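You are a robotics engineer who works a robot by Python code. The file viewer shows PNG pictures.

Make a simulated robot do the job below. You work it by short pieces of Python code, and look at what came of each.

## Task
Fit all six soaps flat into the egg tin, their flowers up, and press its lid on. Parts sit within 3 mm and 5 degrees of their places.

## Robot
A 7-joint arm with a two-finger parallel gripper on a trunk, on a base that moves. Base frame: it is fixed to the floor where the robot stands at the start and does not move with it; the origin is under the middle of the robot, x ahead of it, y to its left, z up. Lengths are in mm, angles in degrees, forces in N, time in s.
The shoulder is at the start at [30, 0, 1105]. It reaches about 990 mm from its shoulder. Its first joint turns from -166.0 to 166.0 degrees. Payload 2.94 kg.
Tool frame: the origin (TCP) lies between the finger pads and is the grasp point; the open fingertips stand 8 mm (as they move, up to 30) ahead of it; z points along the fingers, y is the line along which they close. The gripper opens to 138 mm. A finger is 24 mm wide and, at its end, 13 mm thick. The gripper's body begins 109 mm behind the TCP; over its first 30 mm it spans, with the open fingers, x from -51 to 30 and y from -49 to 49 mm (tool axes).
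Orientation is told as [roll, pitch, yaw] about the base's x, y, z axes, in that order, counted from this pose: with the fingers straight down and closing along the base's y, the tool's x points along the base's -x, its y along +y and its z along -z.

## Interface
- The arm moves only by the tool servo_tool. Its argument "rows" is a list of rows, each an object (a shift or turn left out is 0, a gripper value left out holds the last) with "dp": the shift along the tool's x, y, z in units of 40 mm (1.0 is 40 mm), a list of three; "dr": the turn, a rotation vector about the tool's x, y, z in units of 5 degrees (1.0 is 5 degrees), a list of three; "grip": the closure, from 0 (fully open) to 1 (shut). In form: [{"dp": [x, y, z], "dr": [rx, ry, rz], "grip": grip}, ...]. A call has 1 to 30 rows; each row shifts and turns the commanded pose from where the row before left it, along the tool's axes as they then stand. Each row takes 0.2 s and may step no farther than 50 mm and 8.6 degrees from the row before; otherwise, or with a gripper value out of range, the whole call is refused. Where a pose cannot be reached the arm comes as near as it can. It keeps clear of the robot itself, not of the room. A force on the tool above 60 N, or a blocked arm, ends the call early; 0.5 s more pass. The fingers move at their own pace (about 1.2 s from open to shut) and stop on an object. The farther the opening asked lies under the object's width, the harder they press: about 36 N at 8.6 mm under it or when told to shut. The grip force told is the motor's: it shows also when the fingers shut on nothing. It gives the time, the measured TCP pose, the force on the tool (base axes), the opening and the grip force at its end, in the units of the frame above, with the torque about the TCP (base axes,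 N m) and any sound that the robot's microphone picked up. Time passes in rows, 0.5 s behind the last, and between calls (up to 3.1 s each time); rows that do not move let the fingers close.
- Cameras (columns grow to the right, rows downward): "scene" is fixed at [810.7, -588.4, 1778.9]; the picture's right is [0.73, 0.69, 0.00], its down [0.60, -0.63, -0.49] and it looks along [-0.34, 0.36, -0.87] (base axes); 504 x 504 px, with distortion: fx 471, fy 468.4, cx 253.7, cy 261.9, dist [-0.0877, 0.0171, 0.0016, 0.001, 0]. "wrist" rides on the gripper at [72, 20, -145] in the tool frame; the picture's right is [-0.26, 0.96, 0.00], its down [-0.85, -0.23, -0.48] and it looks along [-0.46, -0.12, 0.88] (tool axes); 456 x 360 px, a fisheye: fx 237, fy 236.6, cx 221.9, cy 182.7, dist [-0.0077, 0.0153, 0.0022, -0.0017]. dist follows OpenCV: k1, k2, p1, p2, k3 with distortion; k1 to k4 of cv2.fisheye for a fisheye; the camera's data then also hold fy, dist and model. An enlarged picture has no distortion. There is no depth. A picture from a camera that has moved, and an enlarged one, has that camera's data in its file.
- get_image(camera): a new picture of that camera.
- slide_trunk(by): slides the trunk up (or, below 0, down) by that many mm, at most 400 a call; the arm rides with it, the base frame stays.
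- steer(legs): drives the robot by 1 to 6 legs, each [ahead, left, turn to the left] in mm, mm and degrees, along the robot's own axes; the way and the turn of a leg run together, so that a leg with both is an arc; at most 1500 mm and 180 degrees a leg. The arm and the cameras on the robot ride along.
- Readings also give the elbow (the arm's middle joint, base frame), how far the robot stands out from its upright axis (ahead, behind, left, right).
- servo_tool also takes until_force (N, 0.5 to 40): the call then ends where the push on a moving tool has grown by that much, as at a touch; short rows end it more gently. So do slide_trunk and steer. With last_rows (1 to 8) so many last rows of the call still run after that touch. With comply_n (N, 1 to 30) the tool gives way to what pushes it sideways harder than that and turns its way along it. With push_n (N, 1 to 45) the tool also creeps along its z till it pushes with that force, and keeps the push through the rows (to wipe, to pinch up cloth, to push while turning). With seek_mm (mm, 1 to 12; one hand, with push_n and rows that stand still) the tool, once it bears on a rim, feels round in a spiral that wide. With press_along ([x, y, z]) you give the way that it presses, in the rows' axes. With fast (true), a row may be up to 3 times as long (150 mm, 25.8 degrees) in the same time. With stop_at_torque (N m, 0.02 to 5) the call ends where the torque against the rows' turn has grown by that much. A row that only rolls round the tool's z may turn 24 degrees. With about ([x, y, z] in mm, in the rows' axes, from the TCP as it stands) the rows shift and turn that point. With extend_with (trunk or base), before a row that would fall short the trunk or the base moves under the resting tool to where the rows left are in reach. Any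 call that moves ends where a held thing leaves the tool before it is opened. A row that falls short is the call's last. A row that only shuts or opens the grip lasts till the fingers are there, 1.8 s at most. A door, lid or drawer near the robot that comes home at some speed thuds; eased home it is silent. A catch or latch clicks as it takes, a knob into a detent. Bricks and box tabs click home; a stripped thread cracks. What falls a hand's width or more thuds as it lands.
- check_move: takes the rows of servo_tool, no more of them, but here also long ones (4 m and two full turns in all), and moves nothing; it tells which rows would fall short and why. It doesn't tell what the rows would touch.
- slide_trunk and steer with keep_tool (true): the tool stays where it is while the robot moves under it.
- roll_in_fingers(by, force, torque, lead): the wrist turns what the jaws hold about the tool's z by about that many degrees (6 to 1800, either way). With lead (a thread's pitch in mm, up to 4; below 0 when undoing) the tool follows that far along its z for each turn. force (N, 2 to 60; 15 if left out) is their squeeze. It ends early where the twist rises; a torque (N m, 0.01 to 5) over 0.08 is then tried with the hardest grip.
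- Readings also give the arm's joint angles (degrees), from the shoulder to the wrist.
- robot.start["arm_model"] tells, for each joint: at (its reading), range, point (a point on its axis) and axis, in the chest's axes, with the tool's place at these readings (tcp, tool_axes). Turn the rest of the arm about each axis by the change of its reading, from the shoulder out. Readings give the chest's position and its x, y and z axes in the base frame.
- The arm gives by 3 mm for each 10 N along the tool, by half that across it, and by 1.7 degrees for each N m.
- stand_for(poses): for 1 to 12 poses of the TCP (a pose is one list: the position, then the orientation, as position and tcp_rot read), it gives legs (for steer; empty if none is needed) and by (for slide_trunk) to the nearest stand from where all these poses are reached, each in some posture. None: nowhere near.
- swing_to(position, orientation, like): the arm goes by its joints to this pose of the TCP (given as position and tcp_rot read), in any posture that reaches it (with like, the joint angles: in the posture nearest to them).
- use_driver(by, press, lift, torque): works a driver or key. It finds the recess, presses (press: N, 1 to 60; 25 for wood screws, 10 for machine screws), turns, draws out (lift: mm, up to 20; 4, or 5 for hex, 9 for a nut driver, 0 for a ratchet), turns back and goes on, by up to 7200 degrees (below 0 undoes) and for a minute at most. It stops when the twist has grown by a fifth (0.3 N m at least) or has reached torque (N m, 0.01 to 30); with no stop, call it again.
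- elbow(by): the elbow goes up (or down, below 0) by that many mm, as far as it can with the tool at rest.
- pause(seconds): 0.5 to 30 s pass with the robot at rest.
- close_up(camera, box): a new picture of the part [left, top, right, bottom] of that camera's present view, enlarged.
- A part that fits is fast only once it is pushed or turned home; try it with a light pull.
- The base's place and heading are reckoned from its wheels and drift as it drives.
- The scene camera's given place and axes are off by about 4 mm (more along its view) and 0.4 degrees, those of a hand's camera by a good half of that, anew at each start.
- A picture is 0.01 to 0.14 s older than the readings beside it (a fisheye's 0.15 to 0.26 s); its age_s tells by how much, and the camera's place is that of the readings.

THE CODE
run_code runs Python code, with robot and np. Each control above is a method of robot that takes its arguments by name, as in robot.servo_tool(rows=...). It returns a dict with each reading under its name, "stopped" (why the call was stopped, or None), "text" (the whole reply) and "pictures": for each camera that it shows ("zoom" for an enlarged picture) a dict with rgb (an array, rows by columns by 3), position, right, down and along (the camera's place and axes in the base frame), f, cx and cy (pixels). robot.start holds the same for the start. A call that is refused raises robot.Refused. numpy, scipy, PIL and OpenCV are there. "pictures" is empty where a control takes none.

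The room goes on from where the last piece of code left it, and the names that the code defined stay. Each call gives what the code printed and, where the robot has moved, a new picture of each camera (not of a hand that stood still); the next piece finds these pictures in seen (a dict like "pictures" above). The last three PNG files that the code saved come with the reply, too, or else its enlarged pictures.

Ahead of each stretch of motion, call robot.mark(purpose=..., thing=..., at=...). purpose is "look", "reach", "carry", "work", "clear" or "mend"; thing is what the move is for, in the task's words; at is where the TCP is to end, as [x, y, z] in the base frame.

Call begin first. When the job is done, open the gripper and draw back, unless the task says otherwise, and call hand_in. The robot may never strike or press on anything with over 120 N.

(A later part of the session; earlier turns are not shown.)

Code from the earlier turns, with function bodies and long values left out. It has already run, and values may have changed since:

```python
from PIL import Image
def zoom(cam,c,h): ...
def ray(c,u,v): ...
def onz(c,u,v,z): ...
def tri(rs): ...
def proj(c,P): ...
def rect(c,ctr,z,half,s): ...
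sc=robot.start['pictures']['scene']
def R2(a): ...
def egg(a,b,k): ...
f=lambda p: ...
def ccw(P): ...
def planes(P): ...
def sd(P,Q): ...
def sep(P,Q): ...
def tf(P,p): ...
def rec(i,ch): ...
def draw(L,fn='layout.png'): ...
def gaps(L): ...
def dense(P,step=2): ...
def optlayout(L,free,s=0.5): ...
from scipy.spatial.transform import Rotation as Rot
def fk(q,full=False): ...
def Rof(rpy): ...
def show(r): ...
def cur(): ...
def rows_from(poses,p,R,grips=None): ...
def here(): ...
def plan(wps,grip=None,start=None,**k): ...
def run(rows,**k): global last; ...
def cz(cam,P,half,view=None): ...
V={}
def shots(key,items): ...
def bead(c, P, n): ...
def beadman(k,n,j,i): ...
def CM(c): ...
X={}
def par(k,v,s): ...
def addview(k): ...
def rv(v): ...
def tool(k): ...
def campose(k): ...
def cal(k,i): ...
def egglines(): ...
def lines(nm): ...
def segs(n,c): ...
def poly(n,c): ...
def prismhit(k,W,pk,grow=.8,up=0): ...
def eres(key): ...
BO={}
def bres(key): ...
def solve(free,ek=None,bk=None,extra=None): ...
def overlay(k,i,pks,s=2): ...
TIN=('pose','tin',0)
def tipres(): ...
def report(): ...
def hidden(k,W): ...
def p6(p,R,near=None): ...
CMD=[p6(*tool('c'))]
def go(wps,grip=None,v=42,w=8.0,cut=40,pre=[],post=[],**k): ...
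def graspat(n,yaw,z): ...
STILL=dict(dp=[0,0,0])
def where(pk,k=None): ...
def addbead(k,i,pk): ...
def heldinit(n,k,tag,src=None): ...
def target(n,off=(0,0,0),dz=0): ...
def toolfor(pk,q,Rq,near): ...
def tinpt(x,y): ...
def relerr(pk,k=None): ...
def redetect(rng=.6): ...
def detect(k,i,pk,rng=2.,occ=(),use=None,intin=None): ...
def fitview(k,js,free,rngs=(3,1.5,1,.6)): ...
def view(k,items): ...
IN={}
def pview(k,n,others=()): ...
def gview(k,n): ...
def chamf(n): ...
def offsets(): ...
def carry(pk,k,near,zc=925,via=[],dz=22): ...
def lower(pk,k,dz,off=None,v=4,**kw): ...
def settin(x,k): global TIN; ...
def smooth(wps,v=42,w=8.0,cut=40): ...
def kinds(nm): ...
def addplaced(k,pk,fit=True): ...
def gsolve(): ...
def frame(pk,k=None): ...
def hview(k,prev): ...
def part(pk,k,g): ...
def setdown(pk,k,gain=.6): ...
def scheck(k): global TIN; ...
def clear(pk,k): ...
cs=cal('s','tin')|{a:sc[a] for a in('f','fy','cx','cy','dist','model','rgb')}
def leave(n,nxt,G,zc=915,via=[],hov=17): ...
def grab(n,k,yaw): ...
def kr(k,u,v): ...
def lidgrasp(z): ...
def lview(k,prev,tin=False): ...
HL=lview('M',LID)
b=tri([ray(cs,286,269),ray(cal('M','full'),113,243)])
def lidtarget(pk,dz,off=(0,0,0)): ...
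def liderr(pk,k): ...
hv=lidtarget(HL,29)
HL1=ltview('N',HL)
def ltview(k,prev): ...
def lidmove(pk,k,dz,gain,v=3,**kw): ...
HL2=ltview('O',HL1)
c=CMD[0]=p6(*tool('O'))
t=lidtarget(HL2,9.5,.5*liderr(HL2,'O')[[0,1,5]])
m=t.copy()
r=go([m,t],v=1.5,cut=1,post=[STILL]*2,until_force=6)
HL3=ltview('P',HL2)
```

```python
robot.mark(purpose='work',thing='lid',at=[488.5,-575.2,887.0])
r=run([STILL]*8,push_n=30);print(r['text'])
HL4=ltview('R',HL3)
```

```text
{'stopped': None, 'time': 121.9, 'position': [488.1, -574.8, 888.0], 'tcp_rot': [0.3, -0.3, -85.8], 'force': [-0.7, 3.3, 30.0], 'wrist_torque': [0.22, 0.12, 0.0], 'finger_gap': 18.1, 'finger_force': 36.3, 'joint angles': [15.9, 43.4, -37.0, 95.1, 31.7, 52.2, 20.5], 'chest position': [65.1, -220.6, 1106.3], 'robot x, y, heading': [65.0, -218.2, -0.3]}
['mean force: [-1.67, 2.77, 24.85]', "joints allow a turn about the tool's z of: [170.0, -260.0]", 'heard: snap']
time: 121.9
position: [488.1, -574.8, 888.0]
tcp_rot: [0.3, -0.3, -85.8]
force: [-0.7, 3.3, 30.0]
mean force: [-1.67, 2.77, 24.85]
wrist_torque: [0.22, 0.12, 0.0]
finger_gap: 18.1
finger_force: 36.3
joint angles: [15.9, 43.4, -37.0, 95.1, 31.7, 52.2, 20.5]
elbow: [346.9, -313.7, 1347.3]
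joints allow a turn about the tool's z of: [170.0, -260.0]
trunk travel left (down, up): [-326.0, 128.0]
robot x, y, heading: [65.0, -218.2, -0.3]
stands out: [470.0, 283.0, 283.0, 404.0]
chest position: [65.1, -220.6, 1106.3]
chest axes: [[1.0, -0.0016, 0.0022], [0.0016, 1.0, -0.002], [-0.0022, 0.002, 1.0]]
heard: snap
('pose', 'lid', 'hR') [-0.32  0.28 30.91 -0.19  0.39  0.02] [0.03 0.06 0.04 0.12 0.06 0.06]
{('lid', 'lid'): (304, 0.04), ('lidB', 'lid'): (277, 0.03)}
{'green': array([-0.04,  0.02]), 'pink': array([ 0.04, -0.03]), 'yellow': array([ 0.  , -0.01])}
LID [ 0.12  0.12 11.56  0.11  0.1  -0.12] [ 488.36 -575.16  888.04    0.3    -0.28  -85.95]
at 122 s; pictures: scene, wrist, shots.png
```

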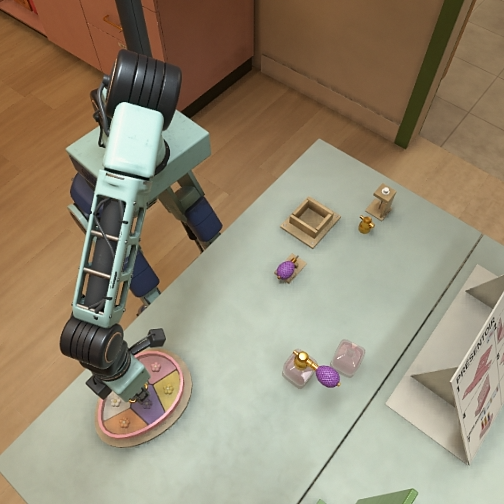

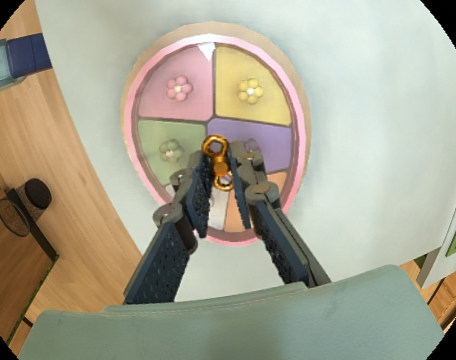

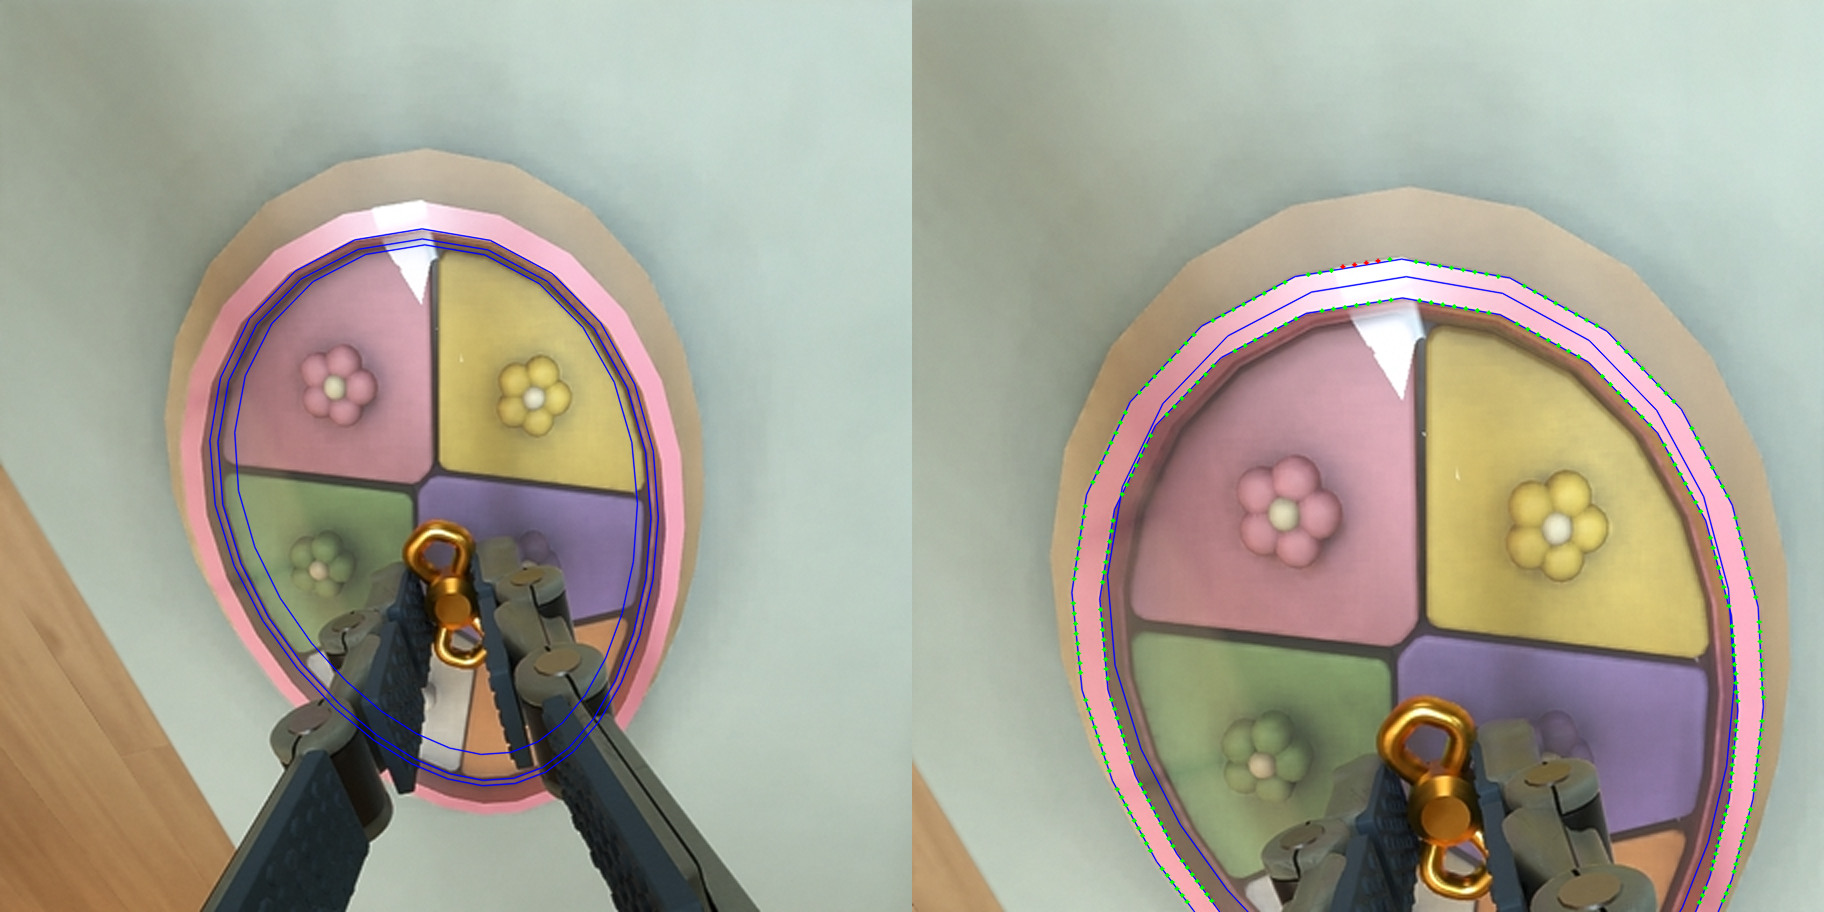

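```python
robot.mark(purpose='work',thing='lid',at=[488.4,-575.2,890.0])
def up(d,n=2): return run([dict(dp=[0,0,-d/n/40])]*n+[STILL]*3)
r=up(3.0)
fz=r['mean force'][2]
if fz>-1.5 and r['position'][2]<890.5:
    r=up(float(min(11,(fz+2.5)*.38)),4)
HL5=ltview('T',HL4)
```

```text
{'stopped': None, 'time': 123.0, 'position': [488.2, -574.9, 888.0], 'tcp_rot': [0.3, -0.3, -85.8], 'force': [-1.7, 2.3, 21.8], 'wrist_torque': [0.19, 0.08, 0.01], 'finger_gap': 18.1, 'finger_force': 35.7, 'joint angles': [15.9, 43.3, -37.0, 95.1, 31.6, 52.2, 20.6], 'chest position': [65.5, -220.9, 1106.2], 'robot x, y, heading': [65.0, -218.2, -0.3]}
['mean force: [-1.87, 2.98, 23.06]', "joints allow a turn about the tool's z of: [170.0, -260.0]"]
{'stopped': None, 'time': 124.6, 'position': [488.0, -574.7, 888.1], 'tcp_rot': [0.3, -0.2, -85.9], 'force': [0.6, 0.5, 2.6], 'wrist_torque': [-0.03, -0.15, -0.07], 'finger_gap': 18.1, 'finger_force': 35.3, 'joint angles': [15.7, 42.9, -37.1, 95.6, 31.4, 52.0, 20.7], 'chest position': [67.9, -222.2, 1106.3], 'robot x, y, heading': [65.0, -218.2, -0.3]}
['mean force: [1.23, -1.59, 1.69]', "joints allow a turn about the tool's z of: [170.0, -260.0]"]
('pose', 'lid', 'hT') [-0.31  0.28 30.9  -0.18  0.4   0.01] [0.03 0.06 0.04 0.12 0.06 0.06]
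{('lid', 'lid'): (304, 0.04), ('lidB', 'lid'): (277, 0.04)}
{'green': array([-0.05,  0.  ]), 'pink': array([0.05, 0.04]), 'yellow': array([ 0.01, -0.06])}
LID [ 0.12  0.08 11.51  0.09  0.16 -0.11] [ 488.34 -575.19  887.98    0.28   -0.24  -85.94]
at 125 s; pictures: scene, wrist, shots.png
```

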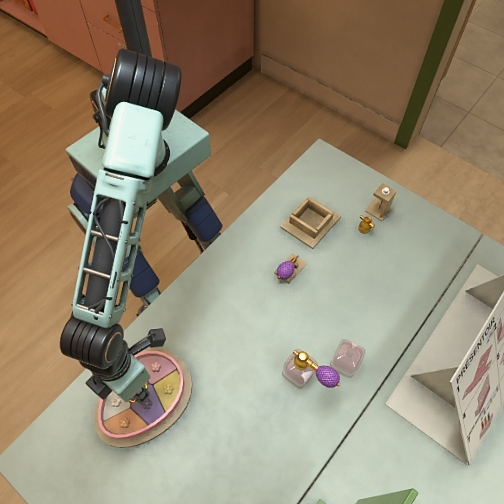

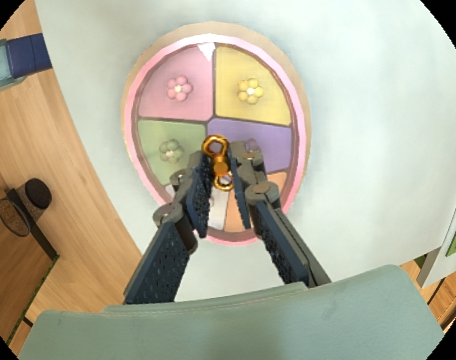

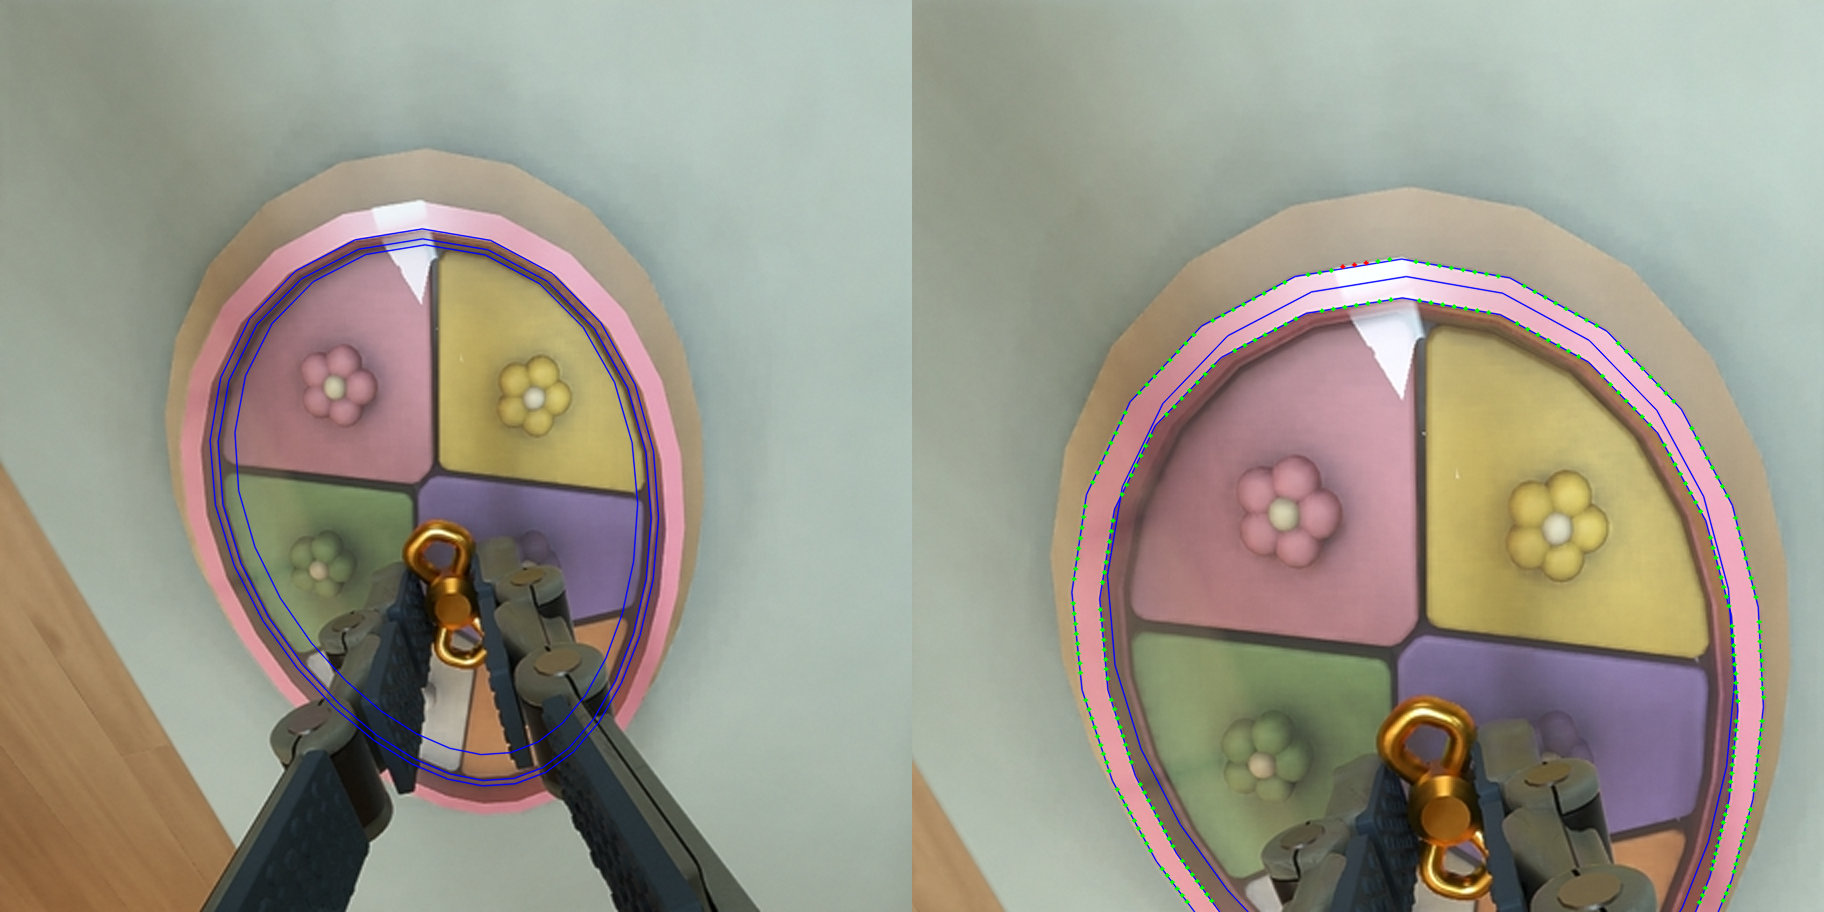

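```python
r=run([dict(dp=[0,0,-1.1/40])]*2+[STILL]*4)
HL6=ltview('U',HL5)
```

```text
{'stopped': None, 'time': 125.9, 'position': [488.1, -574.7, 888.3], 'tcp_rot': [0.2, -0.2, -85.8], 'force': [0.5, 0.1, -2.6], 'wrist_torque': [0.02, -0.09, -0.01], 'finger_gap': 18.1, 'finger_force': 35.7, 'joint angles': [15.6, 42.9, -37.1, 95.5, 31.3, 52.1, 20.7], 'chest position': [68.2, -222.3, 1106.3], 'robot x, y, heading': [65.0, -218.2, -0.3]}
['mean force: [0.16, -0.21, -2.47]', "joints allow a turn about the tool's z of: [170.0, -260.0]"]
('pose', 'lid', 'hU') [-0.3   0.35 30.96 -0.28  0.45  0.05] [0.03 0.06 0.04 0.12 0.06 0.06]
{('lid', 'lid'): (305, 0.04), ('lidB', 'lid'): (281, 0.03)}
{'green': array([-0.04, -0.03]), 'pink': array([0.  , 0.05]), 'yellow': array([ 0.05, -0.03])}
LID [ 0.08  0.23 11.59 -0.11  0.22 -0.03] [ 488.48 -575.15  888.12    0.17   -0.23  -85.89]
at 126 s; pictures: scene, wrist, shots.png
```

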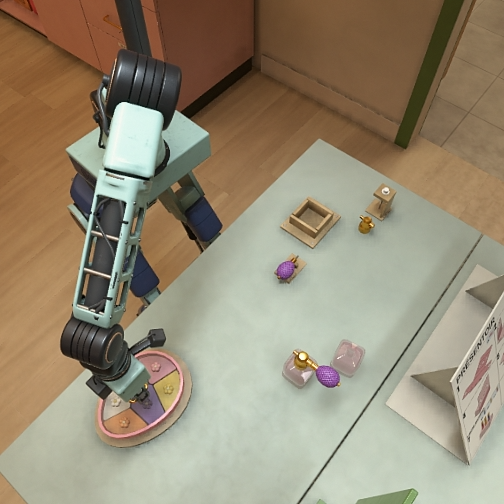

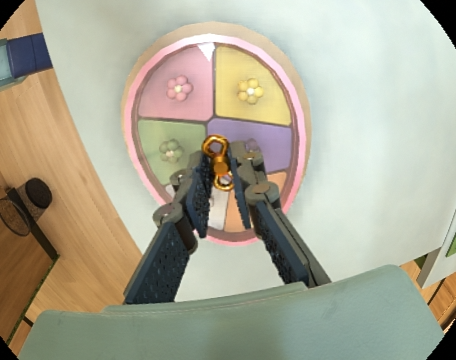

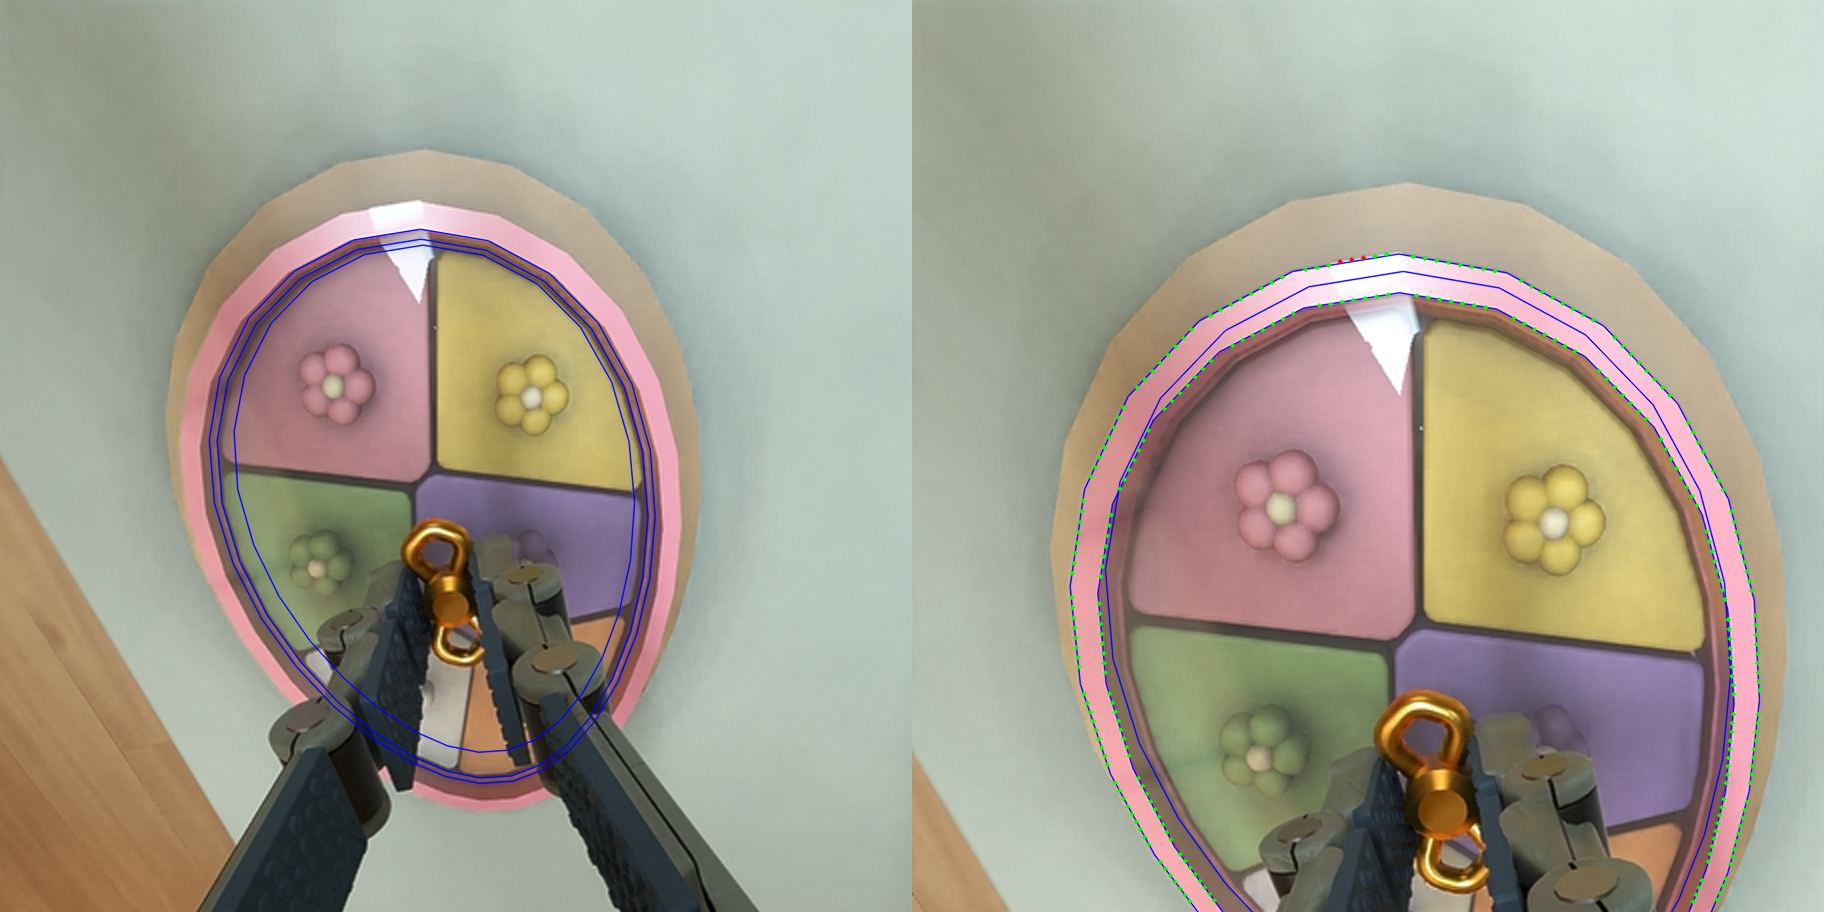

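```python
robot.mark(purpose='clear',thing='lid',at=[420,-520,1020])
run([dict(grip=.72)]);c=CMD[0]=here()
go([[c[0],c[1],950,c[5]],[420,-520,1020,c[5]]],grip=.3,cut=30)
V['sF']={'tin':dict(zoom('scene',(143,397),54),cam='scene')}
LF=('pose','lid',1);par(LF,[*X[TIN],X['zrim'][0]+11.5,0,0],[2,2,2,2,1,1])
fitview('sF',[('tin',LF)],[LF],rngs=(1.5,1,.6));print('lid vs tin',liderr(LF,'sF'))
for n,pk in IN.items():
    V['sF'][n]=dict(zoom('scene',np.round(proj(cs,where(pk))[0]),26),cam='scene');addbead('sF',n,pk)
    if ('sF',n,pk) in BO: print(n,'shift since placing',bres(('sF',n,pk)))
Image.fromarray(V['sF']['tin']['rgb']).resize((1008,1008),Image.LANCZOS).save('final.png')
now=robot.get_image(camera='scene')['pictures']['scene']['rgb']
Image.fromarray(np.hstack([sc['rgb'],now])).resize((1764,882),Image.LANCZOS).save('cmp.png')
```

```text
{'stopped': None, 'time': 126.7, 'position': [488.6, -575.9, 889.9], 'tcp_rot': [0.2, -0.3, -85.8], 'force': [-0.8, -0.6, -0.8], 'wrist_torque': [0.03, -0.01, 0.01], 'finger_gap': 38.3, 'finger_force': 0.0, 'joint angles': [15.7, 42.8, -37.2, 95.5, 31.2, 52.2, 20.7], 'chest position': [68.0, -222.2, 1106.3], 'robot x, y, heading': [65.0, -218.2, -0.3]}
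['mean force: [0.02, 0.14, -0.65]', "joints allow a turn about the tool's z of: [170.0, -260.0]"]
9 rows to [ 420.  -520.  1020.     0.     0.   -85.8]
{'stopped': None, 'time': 128.9, 'position': [420.3, -518.6, 1018.5], 'tcp_rot': [-0.2, 0.1, -85.9], 'force': [0.5, 1.3, 1.1], 'wrist_torque': [0.0, 0.0, 0.0], 'finger_gap': 96.4, 'finger_force': 0.0, 'joint angles': [3.5, 19.7, -46.8, 107.2, 16.3, 60.2, 28.9], 'chest position': [68.0, -222.2, 1106.3], 'robot x, y, heading': [65.0, -218.2, -0.3]}
["joints allow a turn about the tool's z of: [180.0, -210.0]"]
('pose', 'lid', 1) [ 488.47 -576.06  -85.74  856.03    0.08    0.09] [0.05 0.02 0.06 0.14 0.1  0.05]
{('tin', 'lid'): (498, 0.03)}
lid vs tin [ 0.56 -0.29 10.46 -0.08  0.09  0.07]
green shift since placing [ 0.33 -0.58]
pink shift since placing [ 0.38 -0.36]
yellow shift since placing [ 0.3  -0.29]
purple shift since placing [ 0.31 -0.45]
white shift since placing [ 0.34 -0.59]
orange shift since placing [ 0.39 -0.38]
at 129 s; pictures: scene, wrist, final.png, cmp.png
```

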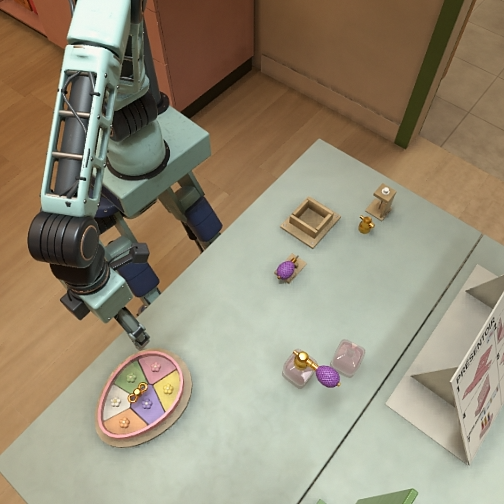

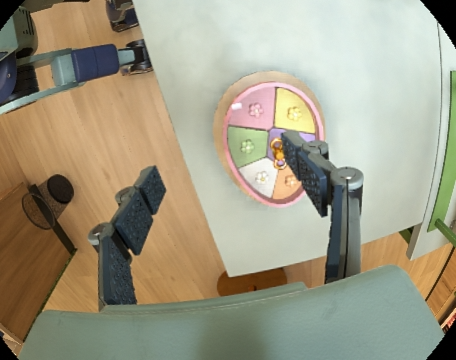

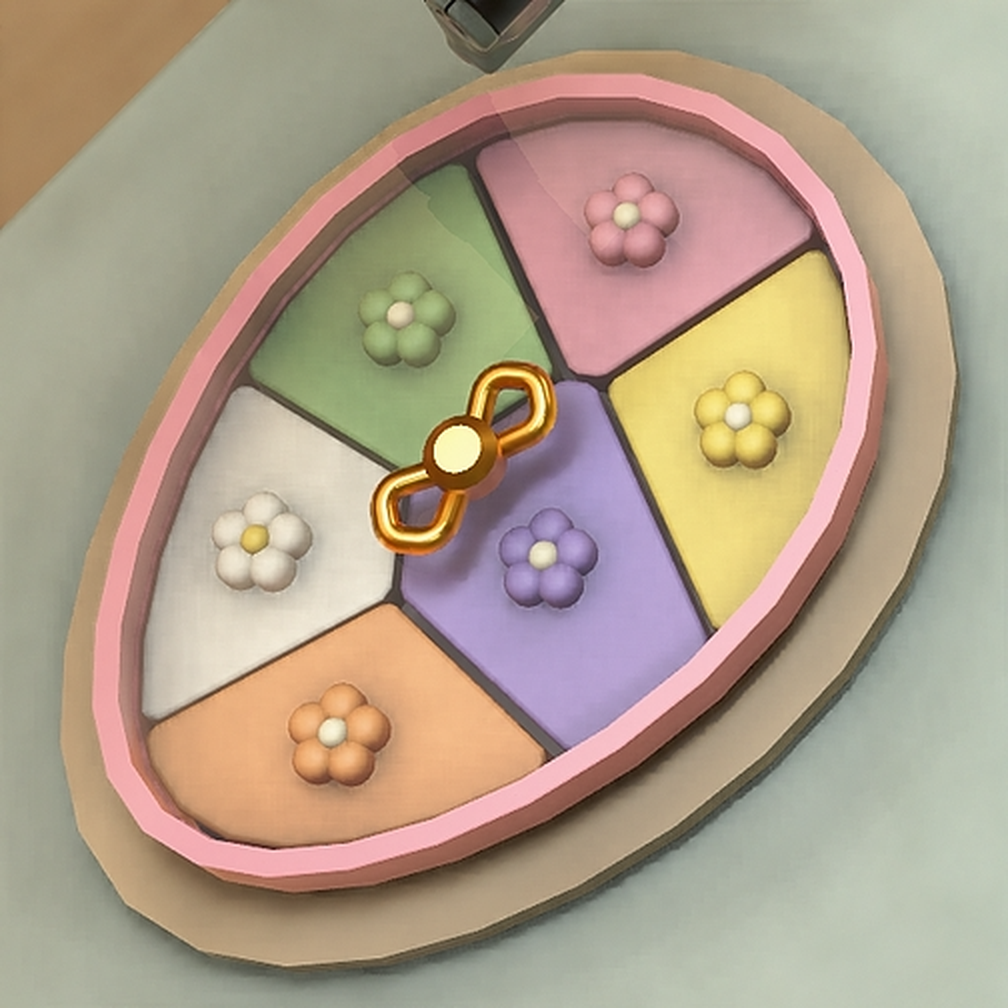

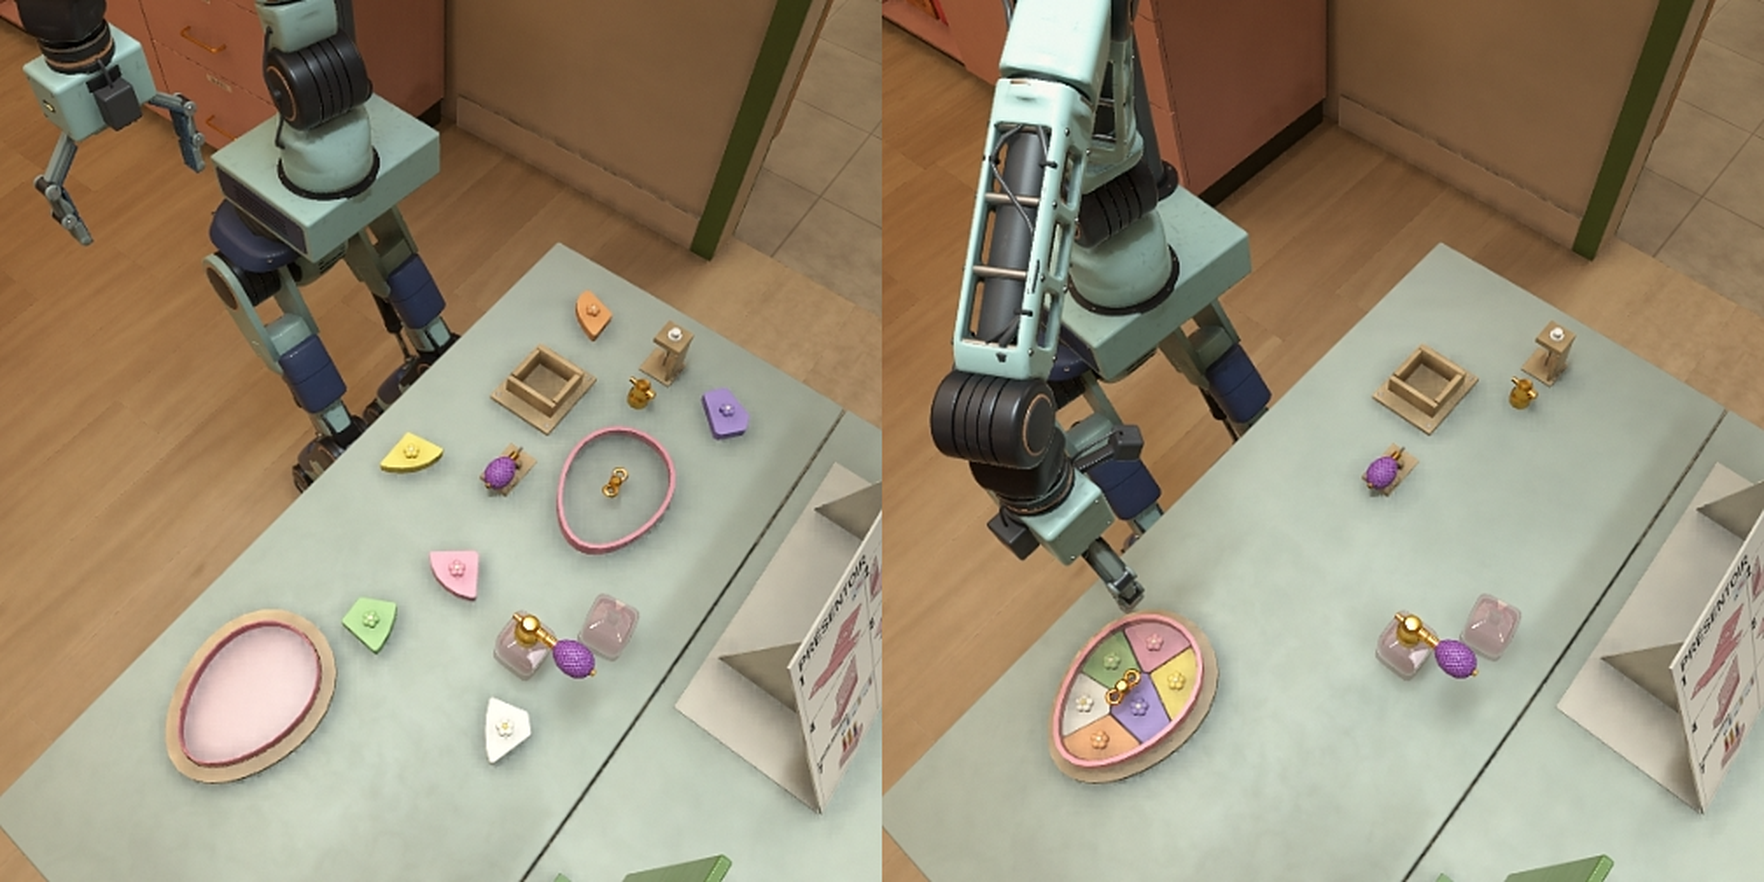

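Request:
hand_in()

```text
Handed in.
```

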